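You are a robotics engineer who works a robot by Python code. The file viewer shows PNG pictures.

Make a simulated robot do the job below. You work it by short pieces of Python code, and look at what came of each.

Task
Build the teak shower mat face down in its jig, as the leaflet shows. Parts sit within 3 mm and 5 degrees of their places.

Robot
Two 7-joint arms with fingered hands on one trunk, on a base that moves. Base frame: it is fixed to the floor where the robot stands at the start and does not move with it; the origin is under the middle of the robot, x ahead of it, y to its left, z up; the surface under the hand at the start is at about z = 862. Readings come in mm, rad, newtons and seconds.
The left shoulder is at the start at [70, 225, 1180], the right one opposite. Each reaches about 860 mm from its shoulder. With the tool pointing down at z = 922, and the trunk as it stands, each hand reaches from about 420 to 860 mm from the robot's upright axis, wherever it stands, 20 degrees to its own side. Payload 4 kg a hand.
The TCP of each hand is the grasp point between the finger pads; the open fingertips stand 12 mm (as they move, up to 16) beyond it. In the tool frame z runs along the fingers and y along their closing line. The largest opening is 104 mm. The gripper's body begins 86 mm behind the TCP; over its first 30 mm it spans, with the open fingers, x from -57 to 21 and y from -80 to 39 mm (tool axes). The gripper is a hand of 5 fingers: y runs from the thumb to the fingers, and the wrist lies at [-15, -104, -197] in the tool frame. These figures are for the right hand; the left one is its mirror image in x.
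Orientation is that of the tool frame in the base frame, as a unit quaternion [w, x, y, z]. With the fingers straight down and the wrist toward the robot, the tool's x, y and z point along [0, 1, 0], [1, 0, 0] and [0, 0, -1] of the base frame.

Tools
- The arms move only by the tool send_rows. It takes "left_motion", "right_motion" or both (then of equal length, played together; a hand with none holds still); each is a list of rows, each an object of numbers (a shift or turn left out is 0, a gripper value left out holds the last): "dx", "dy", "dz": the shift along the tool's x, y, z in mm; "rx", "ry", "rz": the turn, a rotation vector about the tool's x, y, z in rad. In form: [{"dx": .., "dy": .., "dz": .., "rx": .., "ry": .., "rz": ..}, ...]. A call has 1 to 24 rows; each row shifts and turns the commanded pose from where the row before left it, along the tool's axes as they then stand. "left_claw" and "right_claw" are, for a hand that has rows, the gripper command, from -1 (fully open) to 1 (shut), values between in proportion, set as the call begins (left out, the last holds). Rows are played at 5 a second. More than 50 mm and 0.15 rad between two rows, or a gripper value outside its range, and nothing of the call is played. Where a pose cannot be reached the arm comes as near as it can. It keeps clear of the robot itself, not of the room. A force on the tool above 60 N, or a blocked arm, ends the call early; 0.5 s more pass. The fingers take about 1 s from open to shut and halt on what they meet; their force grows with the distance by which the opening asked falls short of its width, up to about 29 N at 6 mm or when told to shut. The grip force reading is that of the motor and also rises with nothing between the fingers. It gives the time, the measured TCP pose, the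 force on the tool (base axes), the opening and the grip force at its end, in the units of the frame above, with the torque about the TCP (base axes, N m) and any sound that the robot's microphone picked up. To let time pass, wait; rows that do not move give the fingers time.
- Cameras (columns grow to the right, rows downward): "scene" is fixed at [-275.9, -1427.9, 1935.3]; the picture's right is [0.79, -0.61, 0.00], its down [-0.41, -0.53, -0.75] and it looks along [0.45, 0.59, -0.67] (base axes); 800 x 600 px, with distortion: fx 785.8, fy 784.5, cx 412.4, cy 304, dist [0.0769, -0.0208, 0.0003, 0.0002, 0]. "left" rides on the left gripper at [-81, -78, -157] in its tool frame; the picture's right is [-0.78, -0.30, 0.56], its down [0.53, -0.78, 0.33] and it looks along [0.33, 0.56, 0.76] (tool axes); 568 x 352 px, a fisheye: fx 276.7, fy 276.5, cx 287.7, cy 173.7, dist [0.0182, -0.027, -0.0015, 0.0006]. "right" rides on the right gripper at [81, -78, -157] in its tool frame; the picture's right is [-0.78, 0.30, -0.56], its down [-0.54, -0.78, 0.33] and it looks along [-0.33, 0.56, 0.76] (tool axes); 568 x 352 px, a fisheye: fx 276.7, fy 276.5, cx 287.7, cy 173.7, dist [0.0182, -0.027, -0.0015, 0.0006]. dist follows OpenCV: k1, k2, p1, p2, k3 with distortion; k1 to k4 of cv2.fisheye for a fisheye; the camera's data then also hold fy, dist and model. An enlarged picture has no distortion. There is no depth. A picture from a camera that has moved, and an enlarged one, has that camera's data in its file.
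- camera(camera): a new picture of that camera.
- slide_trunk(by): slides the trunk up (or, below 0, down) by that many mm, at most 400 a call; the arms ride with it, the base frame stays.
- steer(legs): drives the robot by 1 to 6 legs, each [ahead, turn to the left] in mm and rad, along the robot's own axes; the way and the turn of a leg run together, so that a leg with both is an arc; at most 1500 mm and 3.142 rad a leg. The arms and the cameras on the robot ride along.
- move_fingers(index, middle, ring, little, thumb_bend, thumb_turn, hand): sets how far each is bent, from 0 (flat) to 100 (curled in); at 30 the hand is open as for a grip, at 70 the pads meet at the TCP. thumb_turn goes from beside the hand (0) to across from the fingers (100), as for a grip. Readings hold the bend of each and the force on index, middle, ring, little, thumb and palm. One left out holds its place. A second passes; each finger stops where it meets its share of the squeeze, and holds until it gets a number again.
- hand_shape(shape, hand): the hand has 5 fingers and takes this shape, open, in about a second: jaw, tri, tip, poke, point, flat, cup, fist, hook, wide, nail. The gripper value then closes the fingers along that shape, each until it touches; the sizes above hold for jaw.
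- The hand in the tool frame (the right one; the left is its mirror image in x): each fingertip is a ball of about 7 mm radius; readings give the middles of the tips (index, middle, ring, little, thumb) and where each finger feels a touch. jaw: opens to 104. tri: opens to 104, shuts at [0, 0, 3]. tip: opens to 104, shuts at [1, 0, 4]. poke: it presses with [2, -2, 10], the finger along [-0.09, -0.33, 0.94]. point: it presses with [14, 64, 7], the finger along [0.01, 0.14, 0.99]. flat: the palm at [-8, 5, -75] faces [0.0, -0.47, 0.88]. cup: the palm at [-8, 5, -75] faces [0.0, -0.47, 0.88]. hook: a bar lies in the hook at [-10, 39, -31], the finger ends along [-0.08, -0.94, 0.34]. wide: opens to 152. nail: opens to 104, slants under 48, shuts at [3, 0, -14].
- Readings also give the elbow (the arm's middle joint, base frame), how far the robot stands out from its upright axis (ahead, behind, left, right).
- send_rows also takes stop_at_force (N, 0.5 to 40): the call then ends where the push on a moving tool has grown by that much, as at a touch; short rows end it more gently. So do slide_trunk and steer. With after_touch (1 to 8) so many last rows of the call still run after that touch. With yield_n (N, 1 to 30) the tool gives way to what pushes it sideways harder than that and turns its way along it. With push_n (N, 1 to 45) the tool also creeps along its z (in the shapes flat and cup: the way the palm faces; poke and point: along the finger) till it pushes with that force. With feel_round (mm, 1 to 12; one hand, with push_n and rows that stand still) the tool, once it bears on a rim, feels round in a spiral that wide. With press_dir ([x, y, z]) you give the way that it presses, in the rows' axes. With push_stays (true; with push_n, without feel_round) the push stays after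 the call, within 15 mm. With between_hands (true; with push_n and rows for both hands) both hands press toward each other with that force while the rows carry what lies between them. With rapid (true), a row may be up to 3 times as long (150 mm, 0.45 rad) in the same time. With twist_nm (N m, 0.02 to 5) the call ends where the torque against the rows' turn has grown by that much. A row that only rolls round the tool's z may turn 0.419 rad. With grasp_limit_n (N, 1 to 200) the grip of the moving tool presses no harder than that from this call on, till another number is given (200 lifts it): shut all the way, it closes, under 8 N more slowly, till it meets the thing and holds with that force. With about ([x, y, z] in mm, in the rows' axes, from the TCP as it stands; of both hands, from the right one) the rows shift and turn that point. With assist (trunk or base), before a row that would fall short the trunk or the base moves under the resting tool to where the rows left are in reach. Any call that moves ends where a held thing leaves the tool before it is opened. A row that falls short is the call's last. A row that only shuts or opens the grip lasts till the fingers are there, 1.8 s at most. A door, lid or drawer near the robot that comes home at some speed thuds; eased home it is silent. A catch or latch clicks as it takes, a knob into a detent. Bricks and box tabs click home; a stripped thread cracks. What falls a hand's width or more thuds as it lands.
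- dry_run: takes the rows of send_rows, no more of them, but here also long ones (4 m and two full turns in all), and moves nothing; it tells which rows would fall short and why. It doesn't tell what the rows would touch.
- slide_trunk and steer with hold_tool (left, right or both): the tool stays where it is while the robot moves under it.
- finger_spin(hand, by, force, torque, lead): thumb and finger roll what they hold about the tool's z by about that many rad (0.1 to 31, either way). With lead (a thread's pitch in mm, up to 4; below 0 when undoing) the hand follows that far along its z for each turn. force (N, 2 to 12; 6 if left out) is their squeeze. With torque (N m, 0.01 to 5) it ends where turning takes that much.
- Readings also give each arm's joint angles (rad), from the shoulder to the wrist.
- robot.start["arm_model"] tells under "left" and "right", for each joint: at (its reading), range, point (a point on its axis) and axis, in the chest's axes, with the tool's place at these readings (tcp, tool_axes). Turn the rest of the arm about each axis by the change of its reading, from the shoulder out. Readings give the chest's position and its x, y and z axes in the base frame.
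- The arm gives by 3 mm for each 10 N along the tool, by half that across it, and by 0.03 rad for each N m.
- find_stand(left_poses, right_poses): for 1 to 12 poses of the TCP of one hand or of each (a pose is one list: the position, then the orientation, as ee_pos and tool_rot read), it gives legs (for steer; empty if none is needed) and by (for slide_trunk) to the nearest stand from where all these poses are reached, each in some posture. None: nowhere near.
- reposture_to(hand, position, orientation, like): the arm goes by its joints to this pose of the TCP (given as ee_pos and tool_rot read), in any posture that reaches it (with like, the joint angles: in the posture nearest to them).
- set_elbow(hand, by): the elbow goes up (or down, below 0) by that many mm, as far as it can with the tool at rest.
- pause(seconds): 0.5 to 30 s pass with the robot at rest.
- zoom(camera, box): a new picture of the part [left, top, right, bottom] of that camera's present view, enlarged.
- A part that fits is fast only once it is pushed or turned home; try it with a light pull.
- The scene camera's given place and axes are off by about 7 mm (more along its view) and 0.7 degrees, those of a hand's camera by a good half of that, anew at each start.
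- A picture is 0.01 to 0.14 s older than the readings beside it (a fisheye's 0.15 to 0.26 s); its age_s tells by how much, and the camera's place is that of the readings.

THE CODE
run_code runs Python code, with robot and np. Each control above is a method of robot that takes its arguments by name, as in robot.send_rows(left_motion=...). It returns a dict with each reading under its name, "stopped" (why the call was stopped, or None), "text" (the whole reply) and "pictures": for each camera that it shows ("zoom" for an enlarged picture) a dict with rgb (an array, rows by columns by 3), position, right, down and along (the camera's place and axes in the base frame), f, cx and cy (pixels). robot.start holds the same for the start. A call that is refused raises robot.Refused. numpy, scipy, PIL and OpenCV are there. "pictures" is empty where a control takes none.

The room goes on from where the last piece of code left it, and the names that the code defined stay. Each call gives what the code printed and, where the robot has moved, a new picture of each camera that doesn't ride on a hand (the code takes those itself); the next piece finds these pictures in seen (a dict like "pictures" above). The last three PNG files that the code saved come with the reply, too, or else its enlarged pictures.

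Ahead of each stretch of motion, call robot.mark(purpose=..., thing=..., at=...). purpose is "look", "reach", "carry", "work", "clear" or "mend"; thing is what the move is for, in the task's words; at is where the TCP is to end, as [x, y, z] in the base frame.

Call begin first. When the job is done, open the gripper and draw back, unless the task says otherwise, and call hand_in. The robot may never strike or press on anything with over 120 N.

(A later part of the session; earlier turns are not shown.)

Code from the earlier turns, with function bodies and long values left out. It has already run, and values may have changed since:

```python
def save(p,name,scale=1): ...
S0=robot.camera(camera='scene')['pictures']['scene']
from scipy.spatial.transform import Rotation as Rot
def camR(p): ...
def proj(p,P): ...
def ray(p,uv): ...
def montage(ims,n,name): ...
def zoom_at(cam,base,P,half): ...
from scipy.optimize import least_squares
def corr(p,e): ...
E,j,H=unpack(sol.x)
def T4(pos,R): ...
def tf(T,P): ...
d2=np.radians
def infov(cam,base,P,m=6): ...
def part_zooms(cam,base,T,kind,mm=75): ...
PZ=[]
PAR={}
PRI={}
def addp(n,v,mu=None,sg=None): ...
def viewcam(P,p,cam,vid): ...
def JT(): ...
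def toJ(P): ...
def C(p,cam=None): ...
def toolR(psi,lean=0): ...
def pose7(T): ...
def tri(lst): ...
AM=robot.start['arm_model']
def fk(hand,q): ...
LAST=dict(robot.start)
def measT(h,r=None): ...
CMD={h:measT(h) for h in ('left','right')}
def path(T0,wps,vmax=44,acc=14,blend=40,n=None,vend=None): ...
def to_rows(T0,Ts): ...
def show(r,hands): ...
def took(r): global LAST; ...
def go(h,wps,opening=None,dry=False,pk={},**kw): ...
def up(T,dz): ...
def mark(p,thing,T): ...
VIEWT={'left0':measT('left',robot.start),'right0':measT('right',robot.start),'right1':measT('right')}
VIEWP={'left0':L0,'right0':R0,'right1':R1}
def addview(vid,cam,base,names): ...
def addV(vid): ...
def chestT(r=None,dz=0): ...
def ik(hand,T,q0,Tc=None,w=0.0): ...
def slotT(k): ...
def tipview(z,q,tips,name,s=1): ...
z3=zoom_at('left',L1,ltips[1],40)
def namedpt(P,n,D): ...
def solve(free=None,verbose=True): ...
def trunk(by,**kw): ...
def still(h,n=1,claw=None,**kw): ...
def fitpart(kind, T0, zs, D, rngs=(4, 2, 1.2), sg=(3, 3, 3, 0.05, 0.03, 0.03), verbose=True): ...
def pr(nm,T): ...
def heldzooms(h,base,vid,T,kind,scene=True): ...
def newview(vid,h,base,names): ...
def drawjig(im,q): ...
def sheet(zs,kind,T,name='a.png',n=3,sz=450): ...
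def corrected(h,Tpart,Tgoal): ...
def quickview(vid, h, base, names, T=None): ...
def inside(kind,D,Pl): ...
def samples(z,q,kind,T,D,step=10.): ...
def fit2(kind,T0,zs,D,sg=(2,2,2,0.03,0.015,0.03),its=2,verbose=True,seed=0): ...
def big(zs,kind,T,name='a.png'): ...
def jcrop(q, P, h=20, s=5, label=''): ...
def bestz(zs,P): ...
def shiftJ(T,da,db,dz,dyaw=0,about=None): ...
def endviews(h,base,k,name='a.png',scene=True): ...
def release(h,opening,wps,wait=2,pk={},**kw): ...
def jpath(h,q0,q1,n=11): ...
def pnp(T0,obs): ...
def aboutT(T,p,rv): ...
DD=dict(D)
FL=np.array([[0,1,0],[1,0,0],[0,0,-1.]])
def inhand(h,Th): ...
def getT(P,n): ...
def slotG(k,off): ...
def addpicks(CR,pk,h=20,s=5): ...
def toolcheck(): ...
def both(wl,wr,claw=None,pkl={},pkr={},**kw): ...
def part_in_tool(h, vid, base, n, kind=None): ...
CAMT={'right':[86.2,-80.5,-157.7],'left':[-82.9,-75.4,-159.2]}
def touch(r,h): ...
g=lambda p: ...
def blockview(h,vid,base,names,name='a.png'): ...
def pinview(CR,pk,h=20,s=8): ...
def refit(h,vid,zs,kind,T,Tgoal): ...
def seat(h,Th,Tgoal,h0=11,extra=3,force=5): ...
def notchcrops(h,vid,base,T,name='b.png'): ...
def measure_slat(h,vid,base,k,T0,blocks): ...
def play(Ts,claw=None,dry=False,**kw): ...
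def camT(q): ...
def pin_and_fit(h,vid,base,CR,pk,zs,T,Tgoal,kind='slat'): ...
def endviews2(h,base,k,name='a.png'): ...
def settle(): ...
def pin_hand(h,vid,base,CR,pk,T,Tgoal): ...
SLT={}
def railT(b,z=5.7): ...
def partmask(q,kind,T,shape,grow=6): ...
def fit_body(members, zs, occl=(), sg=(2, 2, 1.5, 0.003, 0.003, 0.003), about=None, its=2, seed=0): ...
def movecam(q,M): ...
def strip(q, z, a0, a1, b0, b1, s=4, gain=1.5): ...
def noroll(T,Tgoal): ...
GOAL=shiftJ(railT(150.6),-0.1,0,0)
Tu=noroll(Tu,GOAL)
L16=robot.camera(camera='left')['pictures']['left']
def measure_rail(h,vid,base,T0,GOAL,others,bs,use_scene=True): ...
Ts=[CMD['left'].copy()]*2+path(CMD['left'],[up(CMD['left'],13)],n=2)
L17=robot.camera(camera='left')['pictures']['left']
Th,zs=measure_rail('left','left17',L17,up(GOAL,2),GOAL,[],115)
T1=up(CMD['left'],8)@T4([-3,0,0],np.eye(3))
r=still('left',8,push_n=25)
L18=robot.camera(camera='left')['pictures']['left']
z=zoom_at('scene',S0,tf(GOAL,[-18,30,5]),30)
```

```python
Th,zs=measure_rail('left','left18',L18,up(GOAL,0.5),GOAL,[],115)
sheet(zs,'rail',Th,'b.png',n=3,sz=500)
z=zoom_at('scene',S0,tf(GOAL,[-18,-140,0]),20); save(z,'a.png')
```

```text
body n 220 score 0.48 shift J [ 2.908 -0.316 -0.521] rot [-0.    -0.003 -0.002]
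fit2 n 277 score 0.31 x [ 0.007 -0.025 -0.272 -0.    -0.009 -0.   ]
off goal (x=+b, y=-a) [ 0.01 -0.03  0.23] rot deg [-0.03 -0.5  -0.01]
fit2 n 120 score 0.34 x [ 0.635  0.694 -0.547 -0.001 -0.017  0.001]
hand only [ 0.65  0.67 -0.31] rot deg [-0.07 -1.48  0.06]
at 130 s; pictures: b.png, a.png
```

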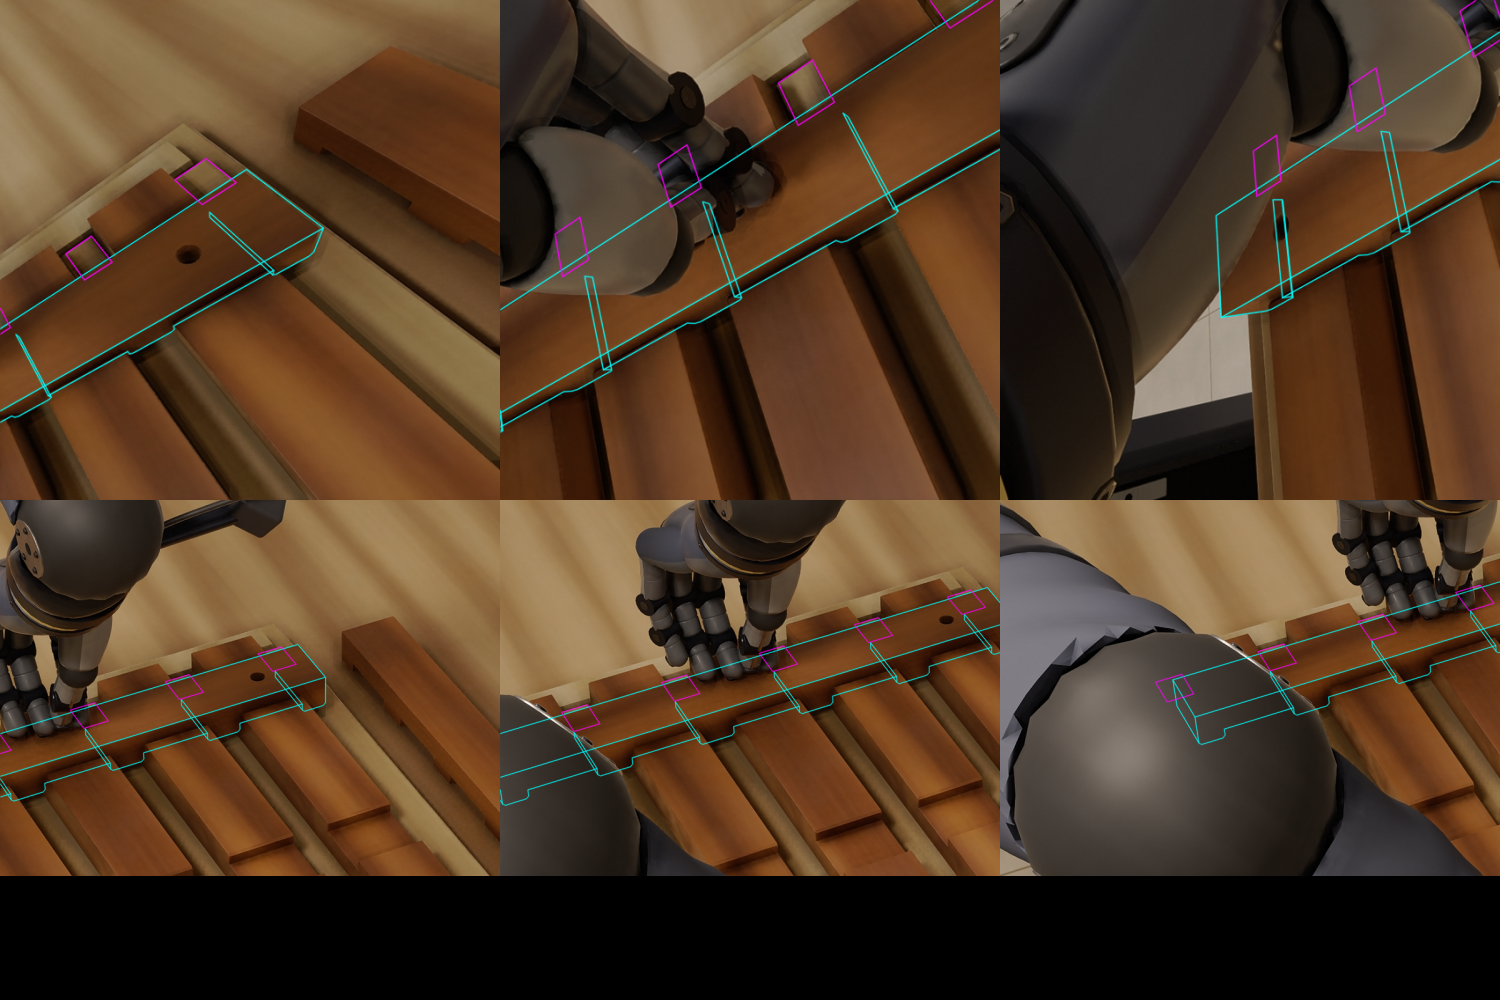

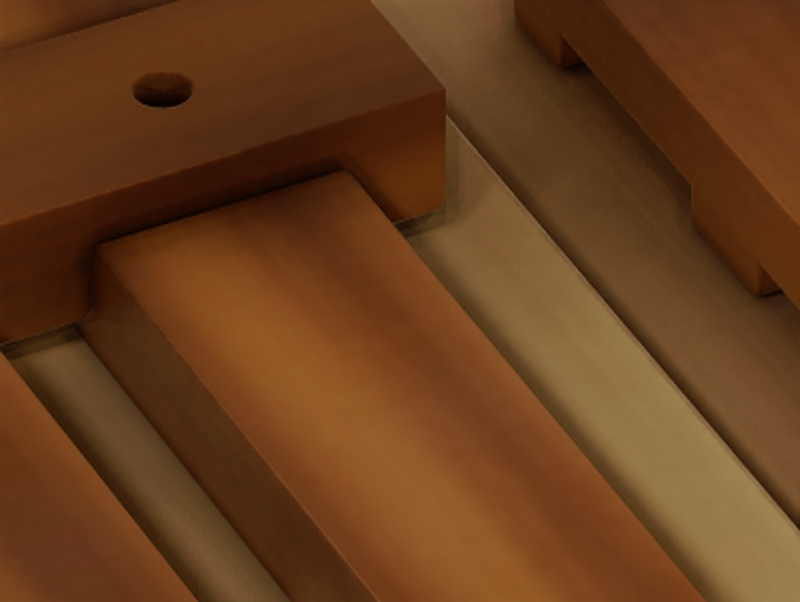

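```python
RAILS=[('rail',Th)]; RT1=Th
R28=robot.camera(camera='right')['pictures']['right']
PAR['PR2old']=PAR['PR2'].copy()
x,y,a=PAR['PR2']; PAR['PR2']=np.array([x-19,y-47.5,a-0.012]); PZ[:]=[p for p in PZ if p[1]!='R2']
zsR=[(z,C(z)) for z in part_zooms('scene',S0,getT(PAR,'R2'),'rail')]
T=fit2('rail',getT(PAR,'R2'),zsR,DD,sg=(3,3,0.05,0.0003,0.0003,0.015),its=3); PAR['PR2']=np.r_[T[:2,3],Rot.from_matrix(T[:3,:3]).as_rotvec()[2]]; print(PAR['PR2'],toJ(T[:3,3]))
TR2,zs=part_in_tool('right','right28',R28,'R2'); pr('R2 in hand',inhand('right',TR2))
GR2=T4(tf(getT(PAR,'R2'),[0,0,17.8]),toolR(PAR['PR2'][2]))@T4([2,0,0],np.eye(3))
PR2=T4(tf(JT(),[2*-1,-150,24]),toolR(PAR['jig'][2]+np.pi/2))
def trace(h,Ts,q=None,every=1):
    q=np.array(LAST[h+'_joint angles']) if q is None else np.array(q)
    for i,T in enumerate(Ts):
        q,e,el=ik(h,T,q)
        if i%every==0 or i==len(Ts)-1: print(np.round(q,2),round(e,1),np.round(toJ(el)))
    return q
Ts=path(CMD['right'],[up(GR2,30),GR2,up(GR2,100),up(PR2,90),PR2],blend=1)
trace('right',Ts,every=2); play({'right':[up(GR2,30),GR2,up(GR2,100),up(PR2,90),PR2]},dry=True)
```

```text
fit2 n 154 score 0.55 x [-1.217 -3.856  0.002  0.    -0.    -0.007]
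[ 253.352 -873.582   -0.043] [ -50.418 -500.749  -12.051]
fit2 n 132 score 0.40 x [-0.712 -0.987 -0.502 -0.    -0.001 -0.001]
R2 in hand [-14.77 -52.01 -48.66] rot deg [ 0.06 -0.12 -0.91]
[-0.66  1.92 -0.34  1.68  1.04  0.13  0.74] 0.0 [-310. -459.  493.]
[-0.77  1.97 -0.38  1.54  1.01  0.31  0.84] 0.0 [-293. -455.  494.]
[-0.63  2.07 -0.53  1.61  1.04  0.35  0.88] 0.0 [-288. -442.  530.]
[-0.56  2.2  -0.6   1.71  0.99  0.43  0.89] 0.0 [-277. -420.  570.]
[-0.61  2.26 -0.5   1.78  0.9   0.47  0.82] 0.0 [-259. -408.  577.]
[-0.69  2.34 -0.38  1.83  0.82  0.5   0.77] 0.0 [-233. -391.  582.]
[-0.77  2.44 -0.25  1.86  0.75  0.54  0.74] 0.0 [-201. -365.  585.]
[-0.85  2.55 -0.1   1.86  0.64  0.58  0.76] 0.0 [-171. -335.  585.]
[-0.94  2.55  0.15  1.81  0.26  0.58  1.01] 0.0 [-155. -331.  567.]
[-1.13  2.55  0.23  1.74  0.27  0.52  0.91] 6.4 [-131. -330.  521.]
[-1.13  2.55  0.19  1.78  0.36  0.47  0.81] 28.2 [-131. -331.  520.]
every row is in reach
right fingertips at the last pose, as now bent (base frame): [[358.0, -502.0, 881.0], [374.0, -504.0, 881.0], [390.0, -507.0, 885.0], [407.0, -507.0, 896.0], [352.0, -571.0, 882.0]]
at 130 s; pictures: scene, 693_zoom.png, 694_zoom.png, 695_zoom.png
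```

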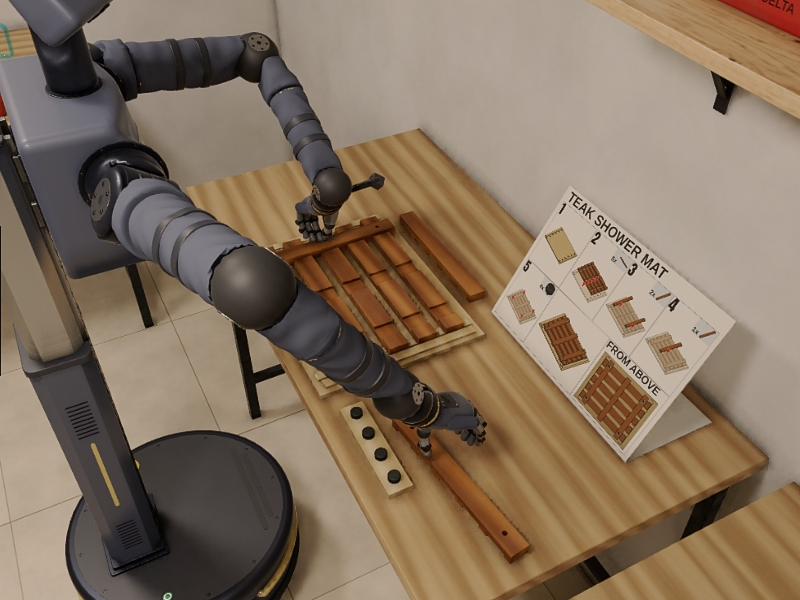

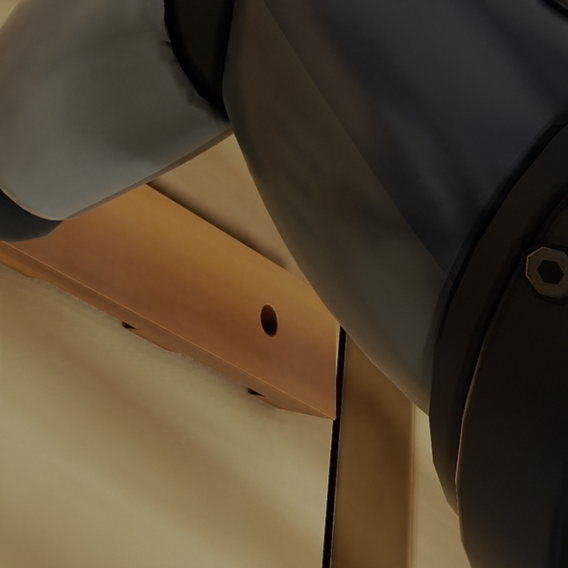

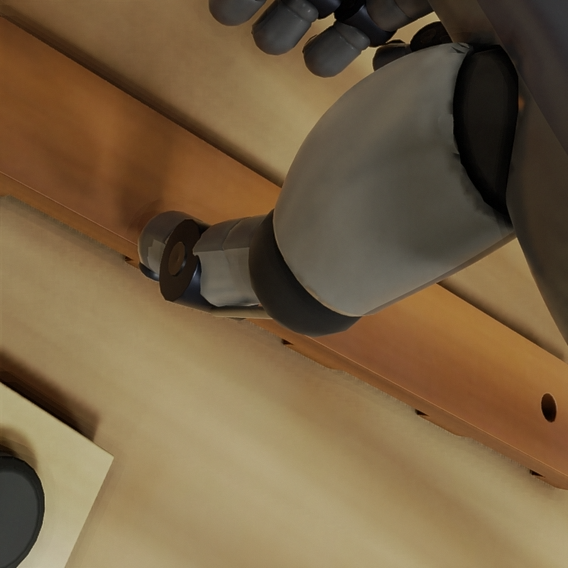

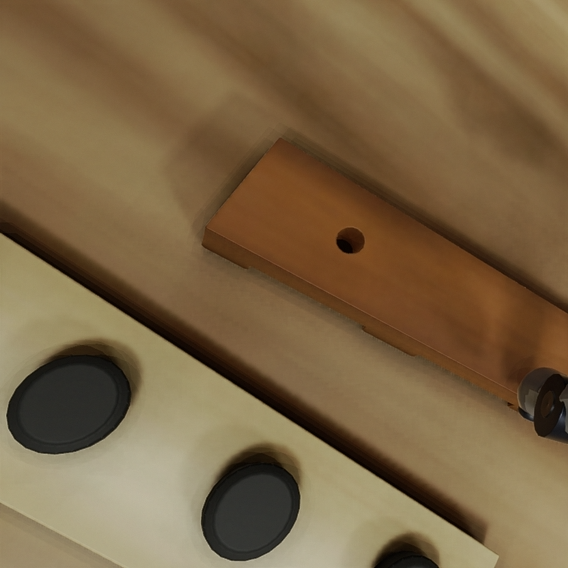

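```python
q0=np.array(LAST['right_joint angles'])
def tipmin(h,q0,q1,n=21):
    pts=np.array(LAST[h+'_fingertips']); out=[]
    for s in np.linspace(0,1,n):
        T=chestT()@fk(h,q0+(q1-q0)*s)[0]; out.append(toJ(tf(T,pts))[:,2].min()-7)
    return np.array(out)
for hz in (35,60):
    for like in ([0.1,1.0,-0.4,1.6,0.6,-1.0,0.5],[0.0,1.2,-0.6,1.6,0.4,-0.7,0.9],[-0.3,1.2,-0.3,1.6,0.8,-0.7,0.6],[0.3,0.8,-0.3,1.6,0.7,-1.2,0.3],[0.5,1.0,-1.0,1.6,0.2,-0.9,0.9],[-0.3,0.9,0.3,1.6,1.2,-1.2,0.1]):
        q1,e,el=ik('right',up(GR2,hz),np.array(like)); p=jpath('right',q0,q1); ln=np.linspace(p[0],p[-1],len(p))
        print(hz,np.round(q1,2),round(e,1),np.round(toJ(el)),'lowest tip',round(tipmin('right',q0,q1).min()),'maxdev',round(np.linalg.norm(p-ln,axis=1).max()),np.round(p[5]))
```

```text
35 [-0.36  0.91  0.52  1.56  1.26 -1.05 -0.52] 0.0 [-441. -412.  232.] lowest tip 24 maxdev 53 [   3. -485.   49.]
35 [ 0.47  1.66 -1.17  1.56  2.23 -0.29 -0.73] 0.0 [-388. -476.  434.] lowest tip 24 maxdev 56 [ -61. -526.   49.]
35 [-0.51  1.07  0.45  1.56  1.41 -0.86 -0.46] 0.0 [-448. -439.  281.] lowest tip 24 maxdev 41 [  -7. -478.   39.]
35 [-0.26  0.8   0.57  1.56  1.16 -1.17 -0.57] 0.0 [-430. -390.  202.] lowest tip 24 maxdev 64 [  11. -491.   58.]
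35 [ 0.8   1.65 -1.47  1.56  2.14 -0.31 -0.67] 0.0 [-394. -477.  427.] lowest tip 24 maxdev 68 [ -68. -536.   52.]
35 [-0.37  0.92  0.51  1.56  1.27 -1.03 -0.51] 0.0 [-442. -415.  236.] lowest tip 24 maxdev 52 [   2. -484.   48.]
60 [-0.35  0.91  0.57  1.61  1.24 -1.13 -0.49] 0.0 [-440. -412.  232.] lowest tip 24 maxdev 57 [   8. -480.   60.]
60 [ 0.58  1.71 -1.22  1.61  2.15 -0.33 -0.64] 0.0 [-398. -475.  446.] lowest tip 24 maxdev 56 [ -58. -526.   63.]
60 [-0.52  1.06  0.53  1.61  1.39 -0.94 -0.44] 0.0 [-450. -438.  280.] lowest tip 24 maxdev 46 [  -1. -472.   49.]
60 [-0.24  0.81  0.62  1.61  1.14 -1.25 -0.55] 0.0 [-426. -392.  203.] lowest tip 24 maxdev 67 [  15. -487.   70.]
60 [ 0.9   1.7  -1.5   1.61  2.05 -0.37 -0.57] 0.0 [-406. -476.  435.] lowest tip 24 maxdev 68 [ -64. -537.   67.]
60 [-0.38  0.94  0.56  1.61  1.27 -1.09 -0.48] 0.0 [-443. -418.  242.] lowest tip 24 maxdev 54 [   6. -478.   57.]
at 130 s; pictures: none, as the robot has not moved
```

```python
def ik_q1(h,T,q0,i,v):
    G=np.linalg.inv(chestT())@T; lo,hi=np.array(AM[h]['range']).T
    def f(q):
        F,_=fk(h,q); return np.r_[F[:3,3]-G[:3,3],300*Rot.from_matrix(F[:3,:3]@G[:3,:3].T).as_rotvec(),100*(q[i]-v)]
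    s=least_squares(f,np.array(q0,float),bounds=(lo+0.02,hi-0.02)); return s.x,np.linalg.norm(s.fun[:6]),tf(chestT(),fk(h,s.x)[1][3])
for v in (-0.2,0.0,0.2,0.4):
    q1,e,el=ik_q1('right',up(GR2,33),[-0.26,0.8,0.57,1.56,1.16,-1.17,-0.57],0,v); p=jpath('right',q0,q1); ln=np.linspace(p[0],p[-1],len(p))
    print(np.round(q1,2),round(e,1),np.round(toJ(el)),'lowest tip',round(tipmin('right',q0,q1).min()),'maxdev',round(np.linalg.norm(p-ln,axis=1).max()),np.round(p[5]))
q1,e,el=ik_q1('right',up(GR2,33),[-0.26,0.8,0.57,1.56,1.16,-1.17,-0.57],0,-0.25)
trace('right',path(up(GR2,33),[GR2,up(GR2,100),up(PR2,90),PR2],blend=1),q1,3)
GM=T4(tf(getT(PAR,'M'),[0,0,17.8]),toolR(PAR['PM'][2]))@T4([-2,0,0],np.eye(3))
PM=T4(tf(JT(),[2,0,24]),toolR(PAR['jig'][2]+np.pi/2))
CMD['left']=T4(CMD['left'][:3,3]+[0,0,-18],CMD['left'][:3,:3])
play({'left':[up(CMD['left'],70),up(GM,85),up(GM,30),GM,up(GM,90),up(PM,70),PM]},dry=True)
```

```text
[-0.2   0.74  0.61  1.56  1.09 -1.24 -0.61] 0.0 [-420. -376.  186.] lowest tip 24 maxdev 73 [  16. -496.   65.]
[-0.    0.54  0.77  1.56  0.87 -1.47 -0.77] 0.0 [-374. -328.  145.] lowest tip 24 maxdev 110 [  34. -516.   96.]
[ 0.2   0.38  0.93  1.56  0.63 -1.64 -0.95] 0.0 [-316. -285.  129.] lowest tip 24 maxdev 160 [  52. -545.  140.]
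[ 0.4   0.27  1.11  1.56  0.37 -1.75 -1.16] 0.0 [-257. -251.  136.] lowest tip 24 maxdev 223 [  63. -581.  198.]
[-0.25  0.78  0.57  1.55  1.14 -1.17 -0.59] 0.0 [-428. -386.  197.]
[-0.26  0.83  0.62  1.62  1.16 -1.25 -0.53] 0.0 [-428. -397.  209.]
[-0.23  0.88  0.56  1.75  1.29 -1.35 -0.6 ] 0.0 [-419. -406.  219.]
[-0.1   0.9   0.33  1.84  1.39 -1.42 -0.74] 0.0 [-390. -409.  220.]
[ 0.16  0.86  0.02  1.86  1.43 -1.53 -0.87] 0.0 [-335. -396.  211.]
[ 0.43  0.7  -0.26  1.81  1.42 -1.68 -1.  ] 0.0 [-265. -356.  196.]
[ 0.34  0.65 -0.33  1.68  1.33 -1.56 -1.18] 0.0 [-281. -340.  175.]
[ 0.34  0.64 -0.33  1.67  1.32 -1.54 -1.19] 0.0 [-282. -339.  174.]
every row is in reach
left fingertips at the last pose, as now bent (base frame): [[394.0, -387.0, 880.0], [376.0, -384.0, 880.0], [360.0, -379.0, 882.0], [345.0, -374.0, 895.0], [385.0, -386.0, 882.0]]
at 130 s; pictures: scene
```

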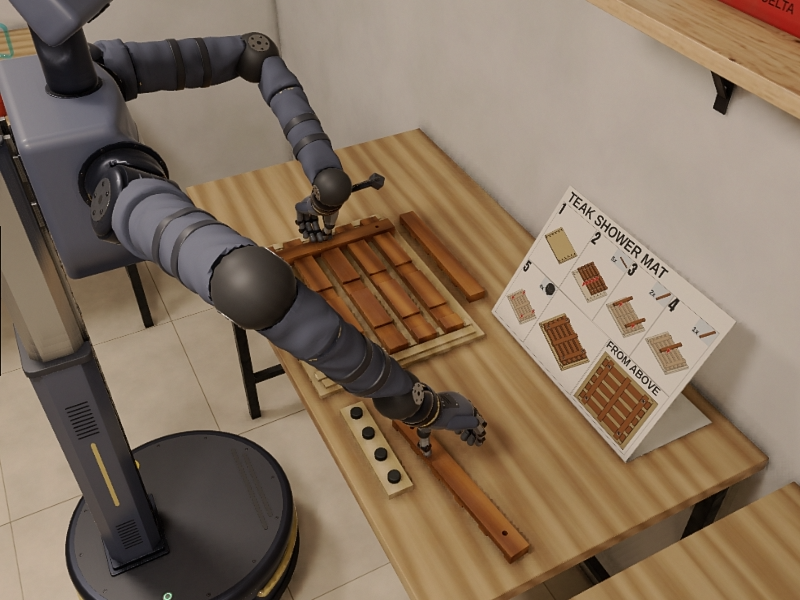

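```python
import re,ast
def sync(h,apply=True):
    t=robot.dry_run(**{h+'_motion':[{'dx':0.0}]})['text']; P=np.array(ast.literal_eval(t[t.index('[['):t.index(']]')+2]))
    d=(P-tf(CMD[h],np.array(LAST[h+'_fingertips']))).mean(0); print('sync',h,d)
    if apply: CMD[h][:3,3]+=d
sync('left'); sync('right',False)
mark('clear','end rail',up(CMD['left'],45))
r=go('left',[up(CMD['left'],45)],pk=dict(n=4))
mark('reach','middle rail',GM)
Ts=path(CMD['left'],[up(CMD['left'],35),up(GM,95),up(GM,45)],vmax=44,acc=14,blend=25,vend=10)
r=play({'left':Ts},{'left':1-52/52}); print(r['left_joint angles'],r['left_elbow'])
mark('reach','end rail',GR2)
T=up(GR2,33); q1,e,el=ik_q1('right',T,[-0.26,0.8,0.57,1.56,1.16,-1.17,-0.57],0,-0.25)
r=robot.reposture_to(hand='right',position=pose7(T)[:3],orientation=pose7(T)[3:],like=[float(v) for v in q1]); took(r); CMD['right']=T.copy(); show(r,['right']); print(r['right_joint angles'])
settle()
R29=robot.camera(camera='right')['pictures']['right']
TR2,zs=part_in_tool('right','right29',R29,'R2'); pr('R2 in hand',inhand('right',TR2)); sheet(zs,'rail',TR2,'b.png',n=3,sz=450)
play({'right':[GR2,up(GR2,100),up(PR2,90),PR2]},dry=True)
```

```text
sync left [-0.292  0.506 -1.868]
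sync right [-1.74  -0.294 -0.959]
left t 131.7 pos [414.7, -239.8, 934.7] J [  4.4 150.9  73.2] off [-0.  -0.1 -1.6] [-0.001 -0.004  0.005] F [0.1, 0.2, -0.5] M [0.0, 0.0, 0.01] open 0.0 grip 29.2 ff [0.0, 0.1, 0.1, 0.1, 0.1, 0.0]
  >> ["left joints allow a turn about the tool's z of: [2.618, -3.316]"]
left t 135.8 pos [605.0, -394.2, 913.4] J [217.6  30.   51.9] off [-0.8  1.   1.2] [ 0.003 -0.    -0.001] F [0.1, -0.1, 0.6] M [-0.03, 0.0, 0.01] open 52.2 grip 0.0 ff [0.0, 0.0, 0.1, 0.0, 0.0, 0.0]
  >> ["left joints allow a turn about the tool's z of: [0.698, -0.698]"]
[1.457, -0.026, -2.018, 0.99, -2.128, 0.901, -1.738] [380.0, -107.8, 1236.6]
right t 138.6 pos [253.8, -871.4, 901.3] J [ -50.3 -498.5   39.8] off [0.4 0.2 1.1] [-0.004 -0.001  0.004] F [-0.3, -0.3, 0.4] M [0.02, -0.02, 0.0] open 53.7 grip 0.0 ff [0.0, 0.0, 0.1, 0.0, 0.0, 0.1]
[-0.264, 0.789, 0.586, 1.567, 1.15, -1.176, -0.588]
fit2 n 99 score 0.43 x [-0.185  1.094  1.029 -0.001 -0.    -0.002]
R2 in hand [ -0.44  -0.38 -50.83] rot deg [ 0.16  0.08 -0.32]
every row is in reach
right fingertips at the last pose, as now bent (base frame): [[359.0, -501.0, 882.0], [375.0, -504.0, 882.0], [391.0, -506.0, 886.0], [407.0, -506.0, 898.0], [353.0, -570.0, 883.0]]
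at 139 s; pictures: scene, b.png
```

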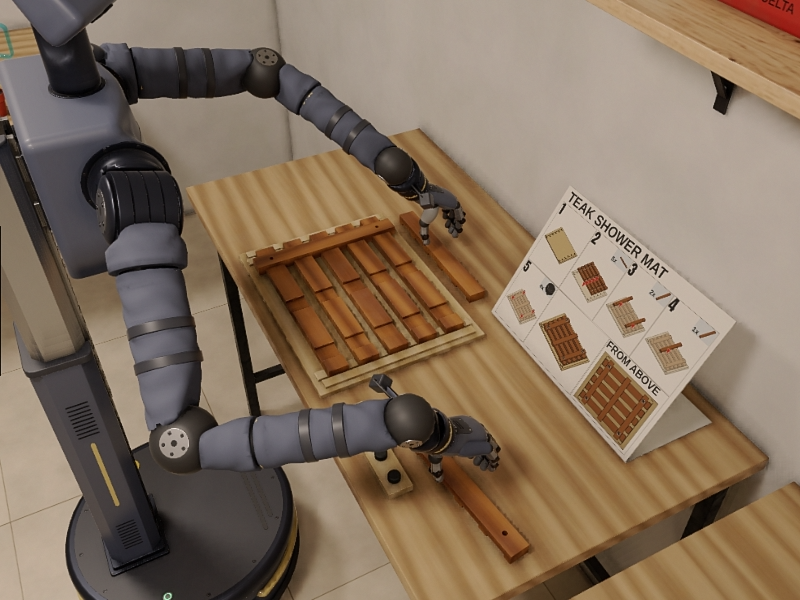

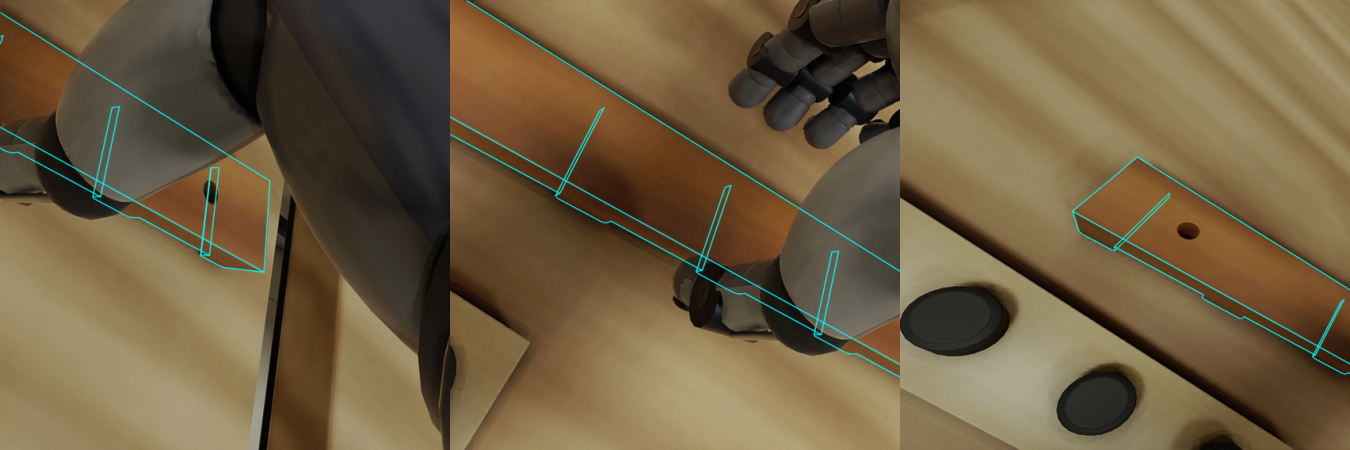

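```python
zsc=[(z,C(z)) for z in [zoom_at('scene',S0,tf(JT(),[a,b,12]),66) for a in (-80,70) for b in (150,0,-150)]]
for k in (2,1,0,-1,-2):
    T=fit2('slat',slotT(k),zsc,DD,sg=(1.2,1.2,0.05,0.0003,0.0003,0.006),verbose=False); SLT[k]=T; pr('slat %d'%k,np.linalg.inv(slotT(k))@T)
RT1=fit2('rail',RT1,zsc,DD,sg=(1,1,1,0.006,0.01,0.006)); pr('rail 1',np.linalg.inv(railT(150))@RT1)
# feet, as seen now
zfS=zoom_at('scene',S0,[180,-790,875],40); 
zfR=zoom_at('right',corr(R29,E['right']),[180,-790,875],75); qfR=corr(zfR,E['right']); qfR['position']=tf(measT('right'),CAMT['right'])
save(zfR,'a.png'); save(z3 if False else zfS,'b.png')
G1=up(CMD['right'],-33)
r=go('right',[G1],pk=dict(n=6))
r=still('right',1,claw=1); print(r['right_fingertips'],touch(r,'right'),r['right_joint angles'])
```

```text
slat 2 [-0.91  0.84  0.  ] rot deg [ 0.   -0.   -0.07]
slat 1 [-0.24  0.45  0.  ] rot deg [ 0.01 -0.    0.05]
slat 0 [-0.33  0.43  0.  ] rot deg [ 0.01 -0.    0.06]
slat -1 [-0.44  0.82  0.  ] rot deg [ 0.  -0.   0.1]
slat -2 [-1.1   0.42  0.  ] rot deg [0. 0. 0.]
fit2 n 196 score 0.31 x [-0.148  0.368  0.11  -0.003  0.006 -0.004]
rail 1 [0.46 0.44 0.34] rot deg [-0.2  -0.16 -0.22]
right t 140.4 pos [253.2, -872.6, 868.3] J [ -50.7 -499.8    6.8] off [-0.2 -1.   1.1] [-0.004 -0.001  0.004] F [-0.9, 0.4, 0.0] M [0.0, -0.02, 0.02] open 53.7 grip 0.1 ff [0.0, 0.0, 0.0, 0.0, 0.0, 0.1]
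  >> ["right joints allow a turn about the tool's z of: [4.189, -2.443]"]
right t 142.1 pos [252.9, -872.4, 867.1] J [ -51.1 -499.7    5.6] off [-0.5 -0.8 -0.1] [-0.004 -0.001  0.004] F [0.2, -0.7, -1.0] M [0.03, -0.01, 0.03] open 25.7 grip 29.2 ff [15.3, 9.3, 3.7, 0.0, 28.6, 0.0]
  >> ["right joints allow a turn about the tool's z of: [4.189, -2.443]"]
[[5.2, 21.0, 3.8], [-10.8, 20.2, 3.7], [-27.4, 19.8, 0.5], [-43.2, 17.3, -12.2], [0.7, -24.9, 2.8]] ['right_touch: [[5.1, 16.7, 3.2], [-11.0, 15.4, 3.6], [-27.6, 15.0, -0.4], -, [1.6, -18.3, 3.0]]'] [-0.25, 0.756, 0.546, 1.503, 1.141, -1.117, -0.648]
at 142 s; pictures: scene, a.png, b.png
```

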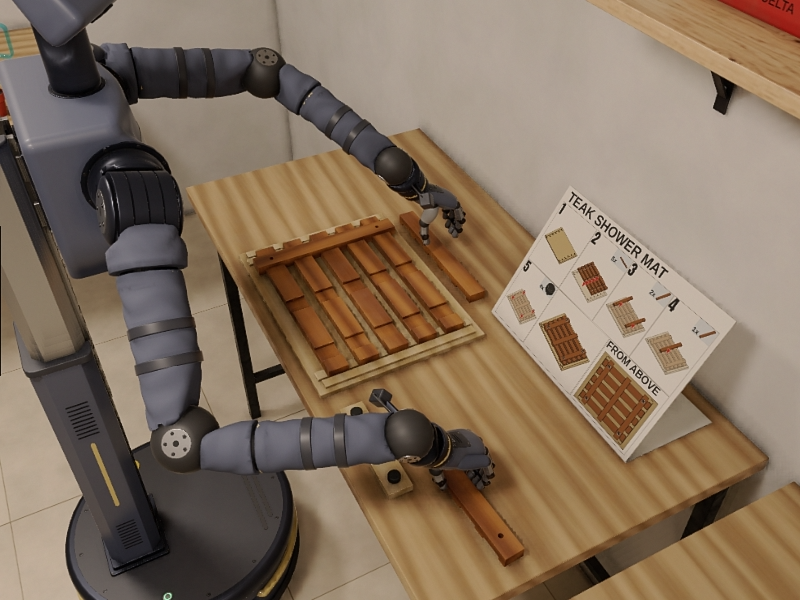

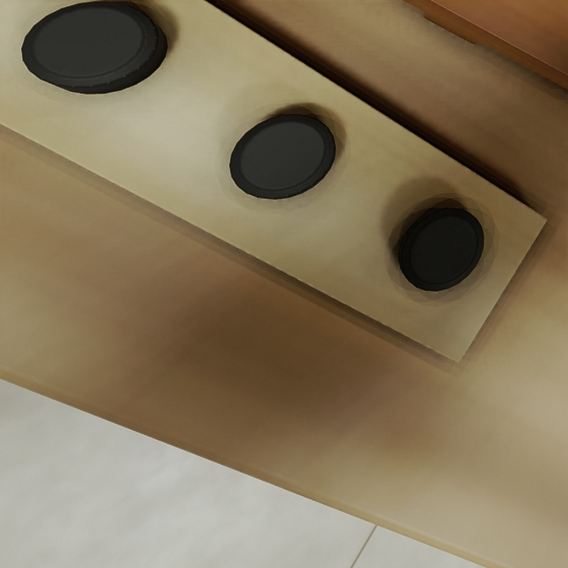

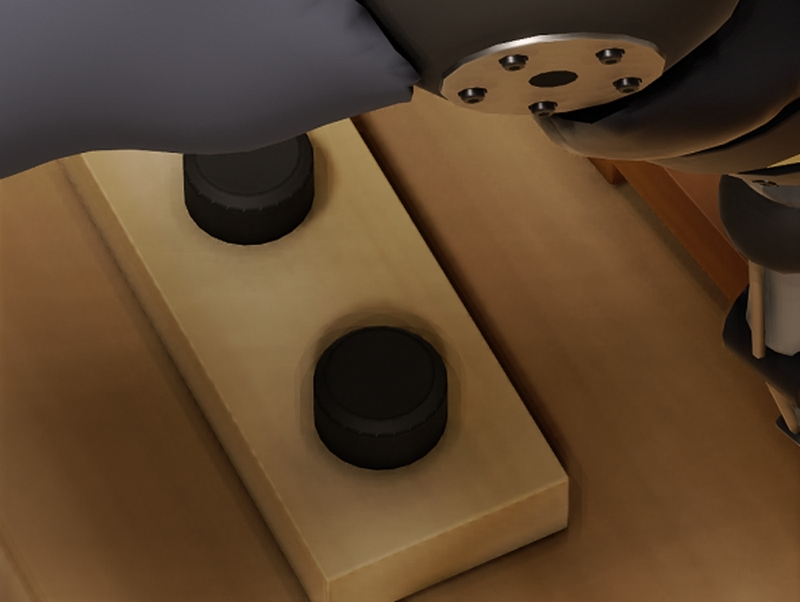

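```python
GOAL=shiftJ(railT(-149.4),-0.6,0,0)
INH=T4([0,0,0],FL)@T4([-1.2,-0.4,-17.8],Rot.from_rotvec(d2([0,0,-1.5])).as_matrix())
TG=GOAL@np.linalg.inv(INH); print(toJ(TG[:3,3]),TG[:3,1])
Ts=path(CMD['right'],[up(CMD['right'],115),up(TG,95),up(TG,20)],vmax=36,acc=10,blend=35,vend=7); print(len(Ts))
mark('carry','end rail',TG)
r=play({'right':(Ts+Ts[-1:]*2)[:24]}); print(touch(r,'right'),r['right_joint angles'],r['right_elbow'])
if len(Ts)>22: settle()
R30=robot.camera(camera='right')['pictures']['right']; save(R30,'c.png',2)
Th,zs=measure_rail('right','right30',R30,up(GOAL,20),GOAL,[],-185)
sheet(zs,'rail',Th,'b.png',n=3,sz=500)
```

```text
[  -1.031 -148.211   23.5  ] [0.139 0.99  0.   ]
24
right t 147.4 pos [360.2, -534.8, 904.1] J [  -0.8 -149.    42.6] off [ 0.1 -0.8 -0.9] [ 0.     0.004 -0.001] F [0.1, 0.3, -0.7] M [-0.01, -0.01, -0.05] open 24.3 grip 29.1 ff [14.6, 11.1, 3.4, 0.0, 29.3, 0.0]
  >> ["right joints allow a turn about the tool's z of: [2.967, -2.443]"]
['right_touch: [[4.8, 16.8, 4.2], [-10.4, 15.4, 3.9], [-28.3, 16.5, -0.5], -, [-1.0, -18.6, 3.0]]'] [0.368, 0.675, -0.36, 1.702, 1.368, -1.559, -1.166] [57.5, -688.0, 1045.4]
body n 434 score 0.28 shift J [-1.314 -2.905 -0.016] rot [-0.    -0.003  0.001]
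fit2 n 175 score 0.21 x [ 2.916 -1.65  -2.778  0.018  0.002 -0.018]
off goal (x=+b, y=-a) [ 2.92 -1.65 17.22] rot deg [ 1.01  0.12 -1.03]
fit2 n 98 score 0.29 x [ 0.052 -0.054  0.235 -0.001 -0.    -0.   ]
hand only [ 2.97 -1.71 17.46] rot deg [ 0.95  0.1  -1.05]
at 148 s; pictures: scene, c.png, b.png
```

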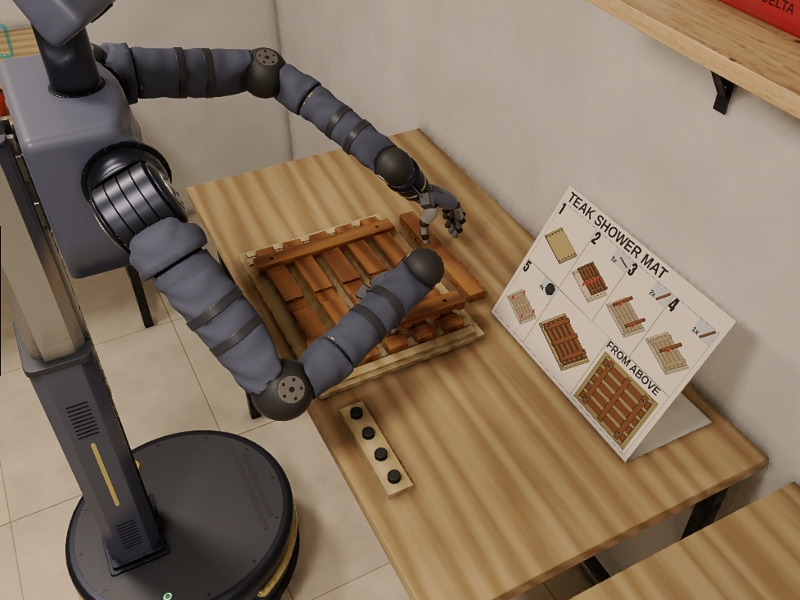

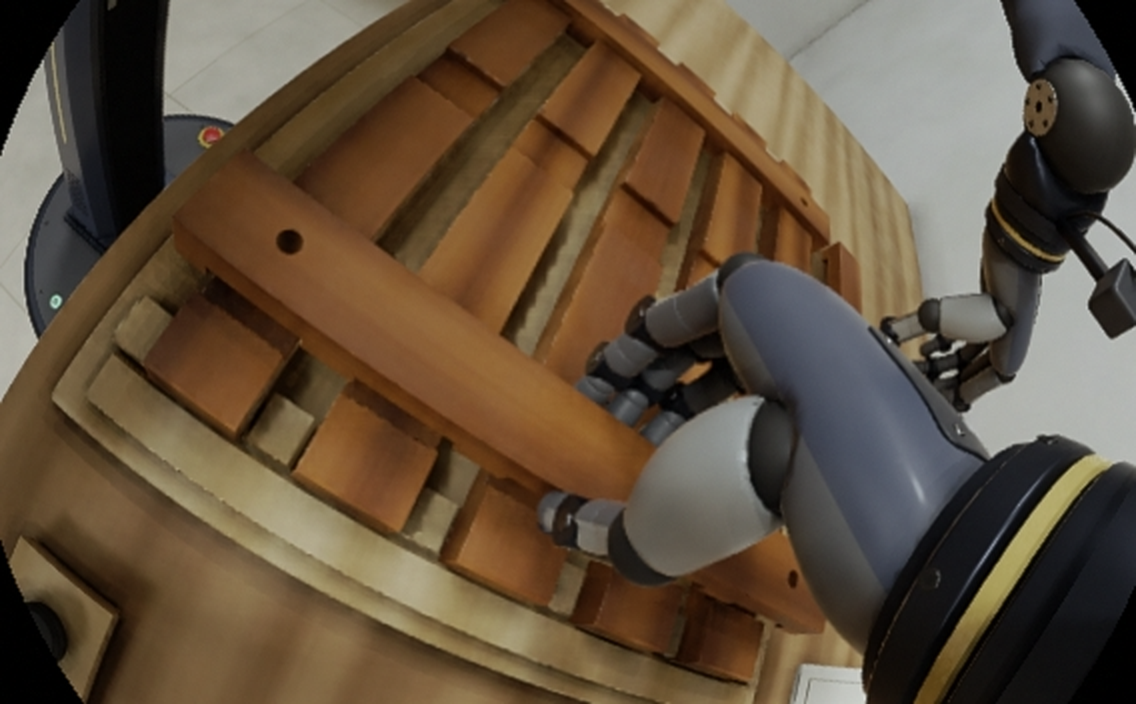

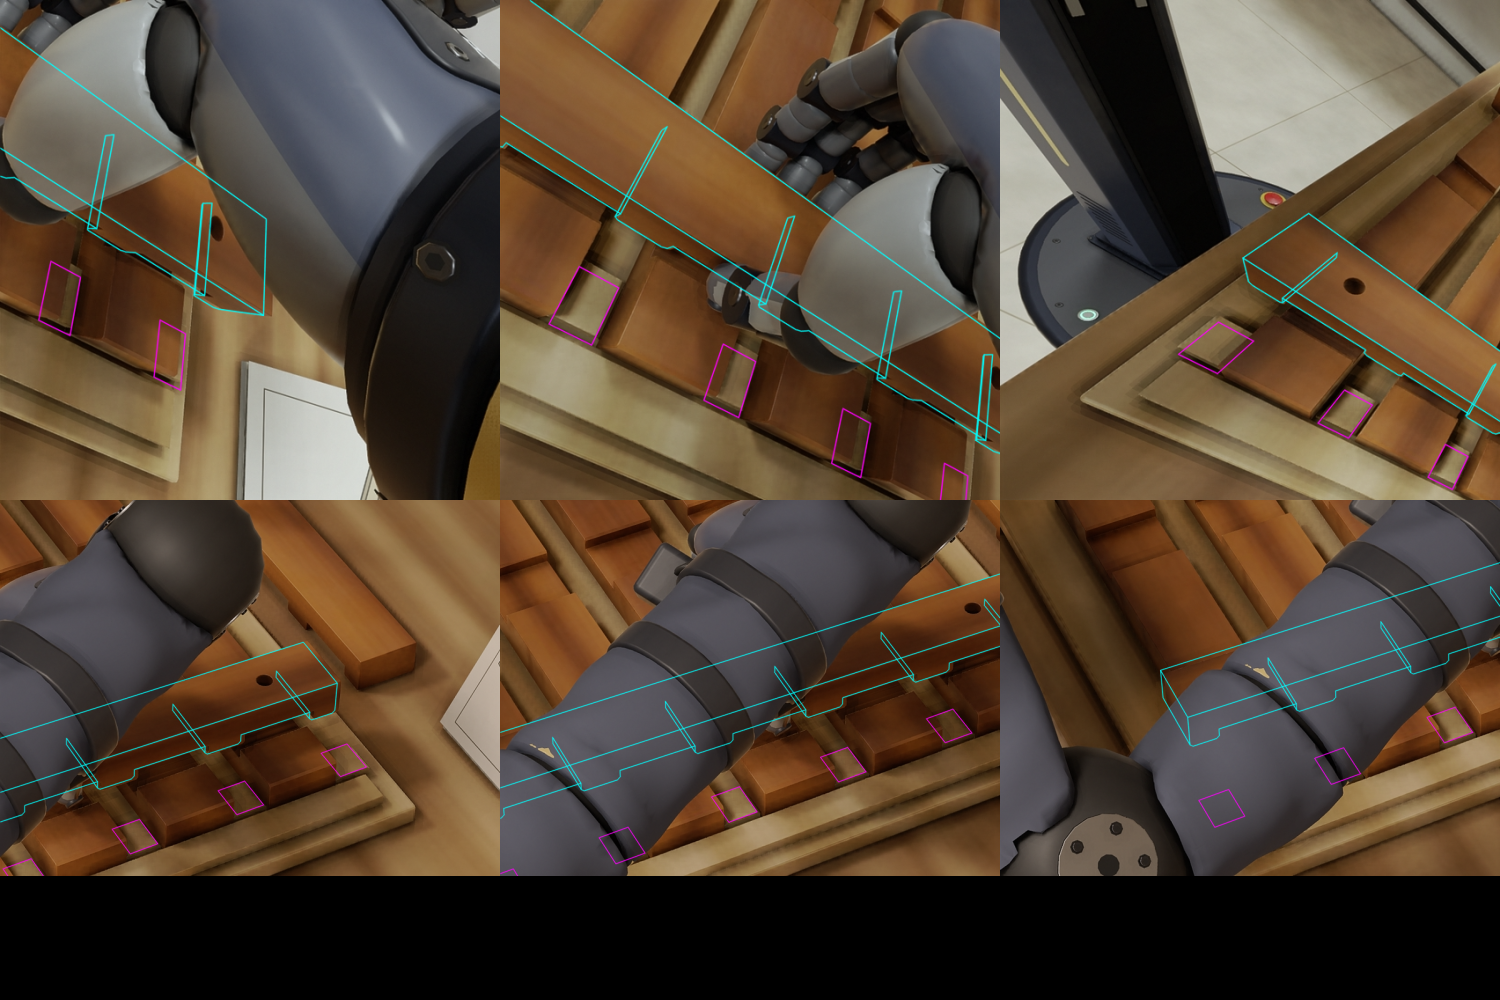

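```python
CR=blockview('right','right30',R30,['JR3','JR4','JR5'])
def railcrops(h,vid,base,T,name='b.png',extra=()):
    ims=[];out=[]
    pts=[('hole near',[0,123.7,20.5]),('hole far',[0,-123.7,20.5]),('corner near',[-18,159.3,20.5]),('corner far',[-18,-159.3,20.5])]
    for cam in (h,'scene'):
        for nm,p in pts:
            P=tf(T,p); q0=corr(base if cam==h else S0,E[cam])
            if not infov(cam,q0,P): continue
            z=zoom_at(cam,q0,P,40 if cam==h else 50); q=viewcam(PAR,z,cam,vid if cam==h else 'scene0'); out.append((cam,z,p,P)); ims.append(jcrop(q,P,15,8,'%d %s %s'%(len(ims),cam[0],nm)))
    montage(ims,4,name); return out
RC=railcrops('right','right30',R30,up(GOAL,19))
```

```text
at 148 s; pictures: a.png, b.png
```

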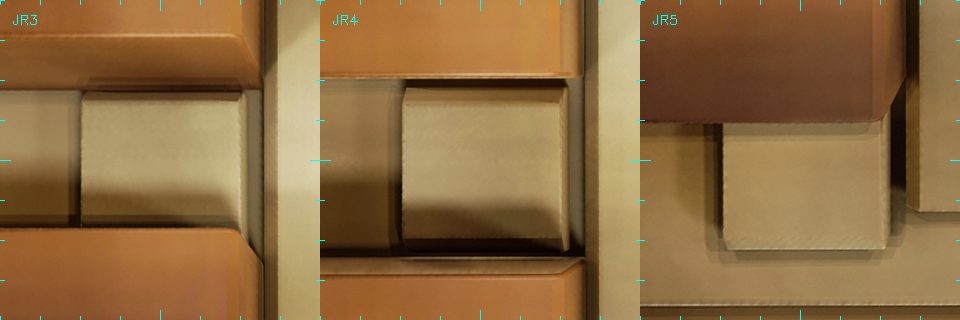

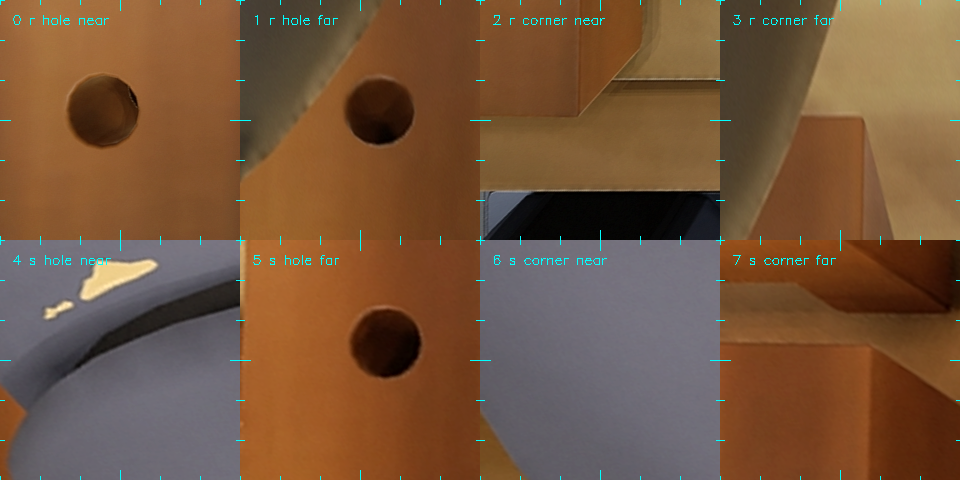

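```python
def rail_pnp(h,vid,RC,pk,T0,GOAL,hh=15,s=8):
    R=JT()[:3,:3]; ob=[]
    for i,uv in pk.items():
        cam,z,p,P=RC[i]; q=RC_q[i]; Q=P+(hh-uv[1]/s)*R[:,0]+(hh-uv[0]/s)*R[:,1]
        ob.append((viewcam(PAR,z,cam,vid if cam==h else 'scene0'),np.array(p),proj(q,Q),0.2 if p[0]==0 else 0.4))
    sg=np.array([3,3,2,0.02,0.004,0.03]); mk=lambda x:T0@T4(x[:3],Rot.from_rotvec(x[3:]).as_matrix())
    def rs(x): return np.r_[np.concatenate([np.cross(tf(mk(x),p)-q['position'],ray(q,uv)[0])/w_ for q,p,uv,w_ in ob]),x/sg]
    s_=least_squares(rs,np.zeros(6),x_scale=sg); print('cost %.1f'%s_.cost); T=mk(s_.x); pr('off goal (x=+b, y=-a)',np.linalg.inv(GOAL)@T); return T
RC_q=[viewcam(PAR,z,cam,'right30' if cam=='right' else 'scene0') for cam,z,p,P in RC]
mu,sg=PRI['Vright30']; PRI['Vright30']=(mu,np.array([2,2,1.2,0.002,0.002,0.003]))
pinview(CR,[(161.5,167),(163,168),(164,171)])
Th=rail_pnp('right','right30',RC,{0:(103,110.5),1:(139,110),2:(99,117),3:(143,118),5:(146,102.5),7:(150,105)},up(GOAL,19),GOAL)
T1=corrected('right',noroll(Th,GOAL),up(GOAL,8.5))
Ts=path(CMD['right'],[up(T1,5),T1],n=5,blend=3)
r=play({'right':Ts+Ts[-1:]*2}); print(touch(r,'right'))
R31=robot.camera(camera='right')['pictures']['right']
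CR=blockview('right','right31',R31,['JR3','JR4','JR5']); RC=railcrops('right','right31',R31,up(GOAL,8.5))
```

```text
right30 view shift [ 0.476  0.468  1.055  0.    -0.001 -0.001] cost 0.9
cost 1.1
off goal (x=+b, y=-a) [-0.3  -2.64 19.21] rot deg [ 0.61  0.01 -0.82]
right t 149.4 pos [357.8, -533.5, 893.0] J [  -3.4 -148.1   31.5] off [ 0.5 -0.2 -1.2] [0.007 0.002 0.001] F [0.5, -0.9, -0.6] M [0.02, 0.0, 0.0] open 24.3 grip 29.3 ff [15.2, 11.1, 3.7, 0.1, 29.6, 0.1]
  >> ["right joints allow a turn about the tool's z of: [2.793, -2.443]"]
['right_touch: [[4.8, 16.8, 4.3], [-10.6, 15.9, 3.4], [-27.3, 14.5, 0.2], -, [-1.4, -19.2, 2.9]]']
at 149 s; pictures: scene, a.png, b.png
```

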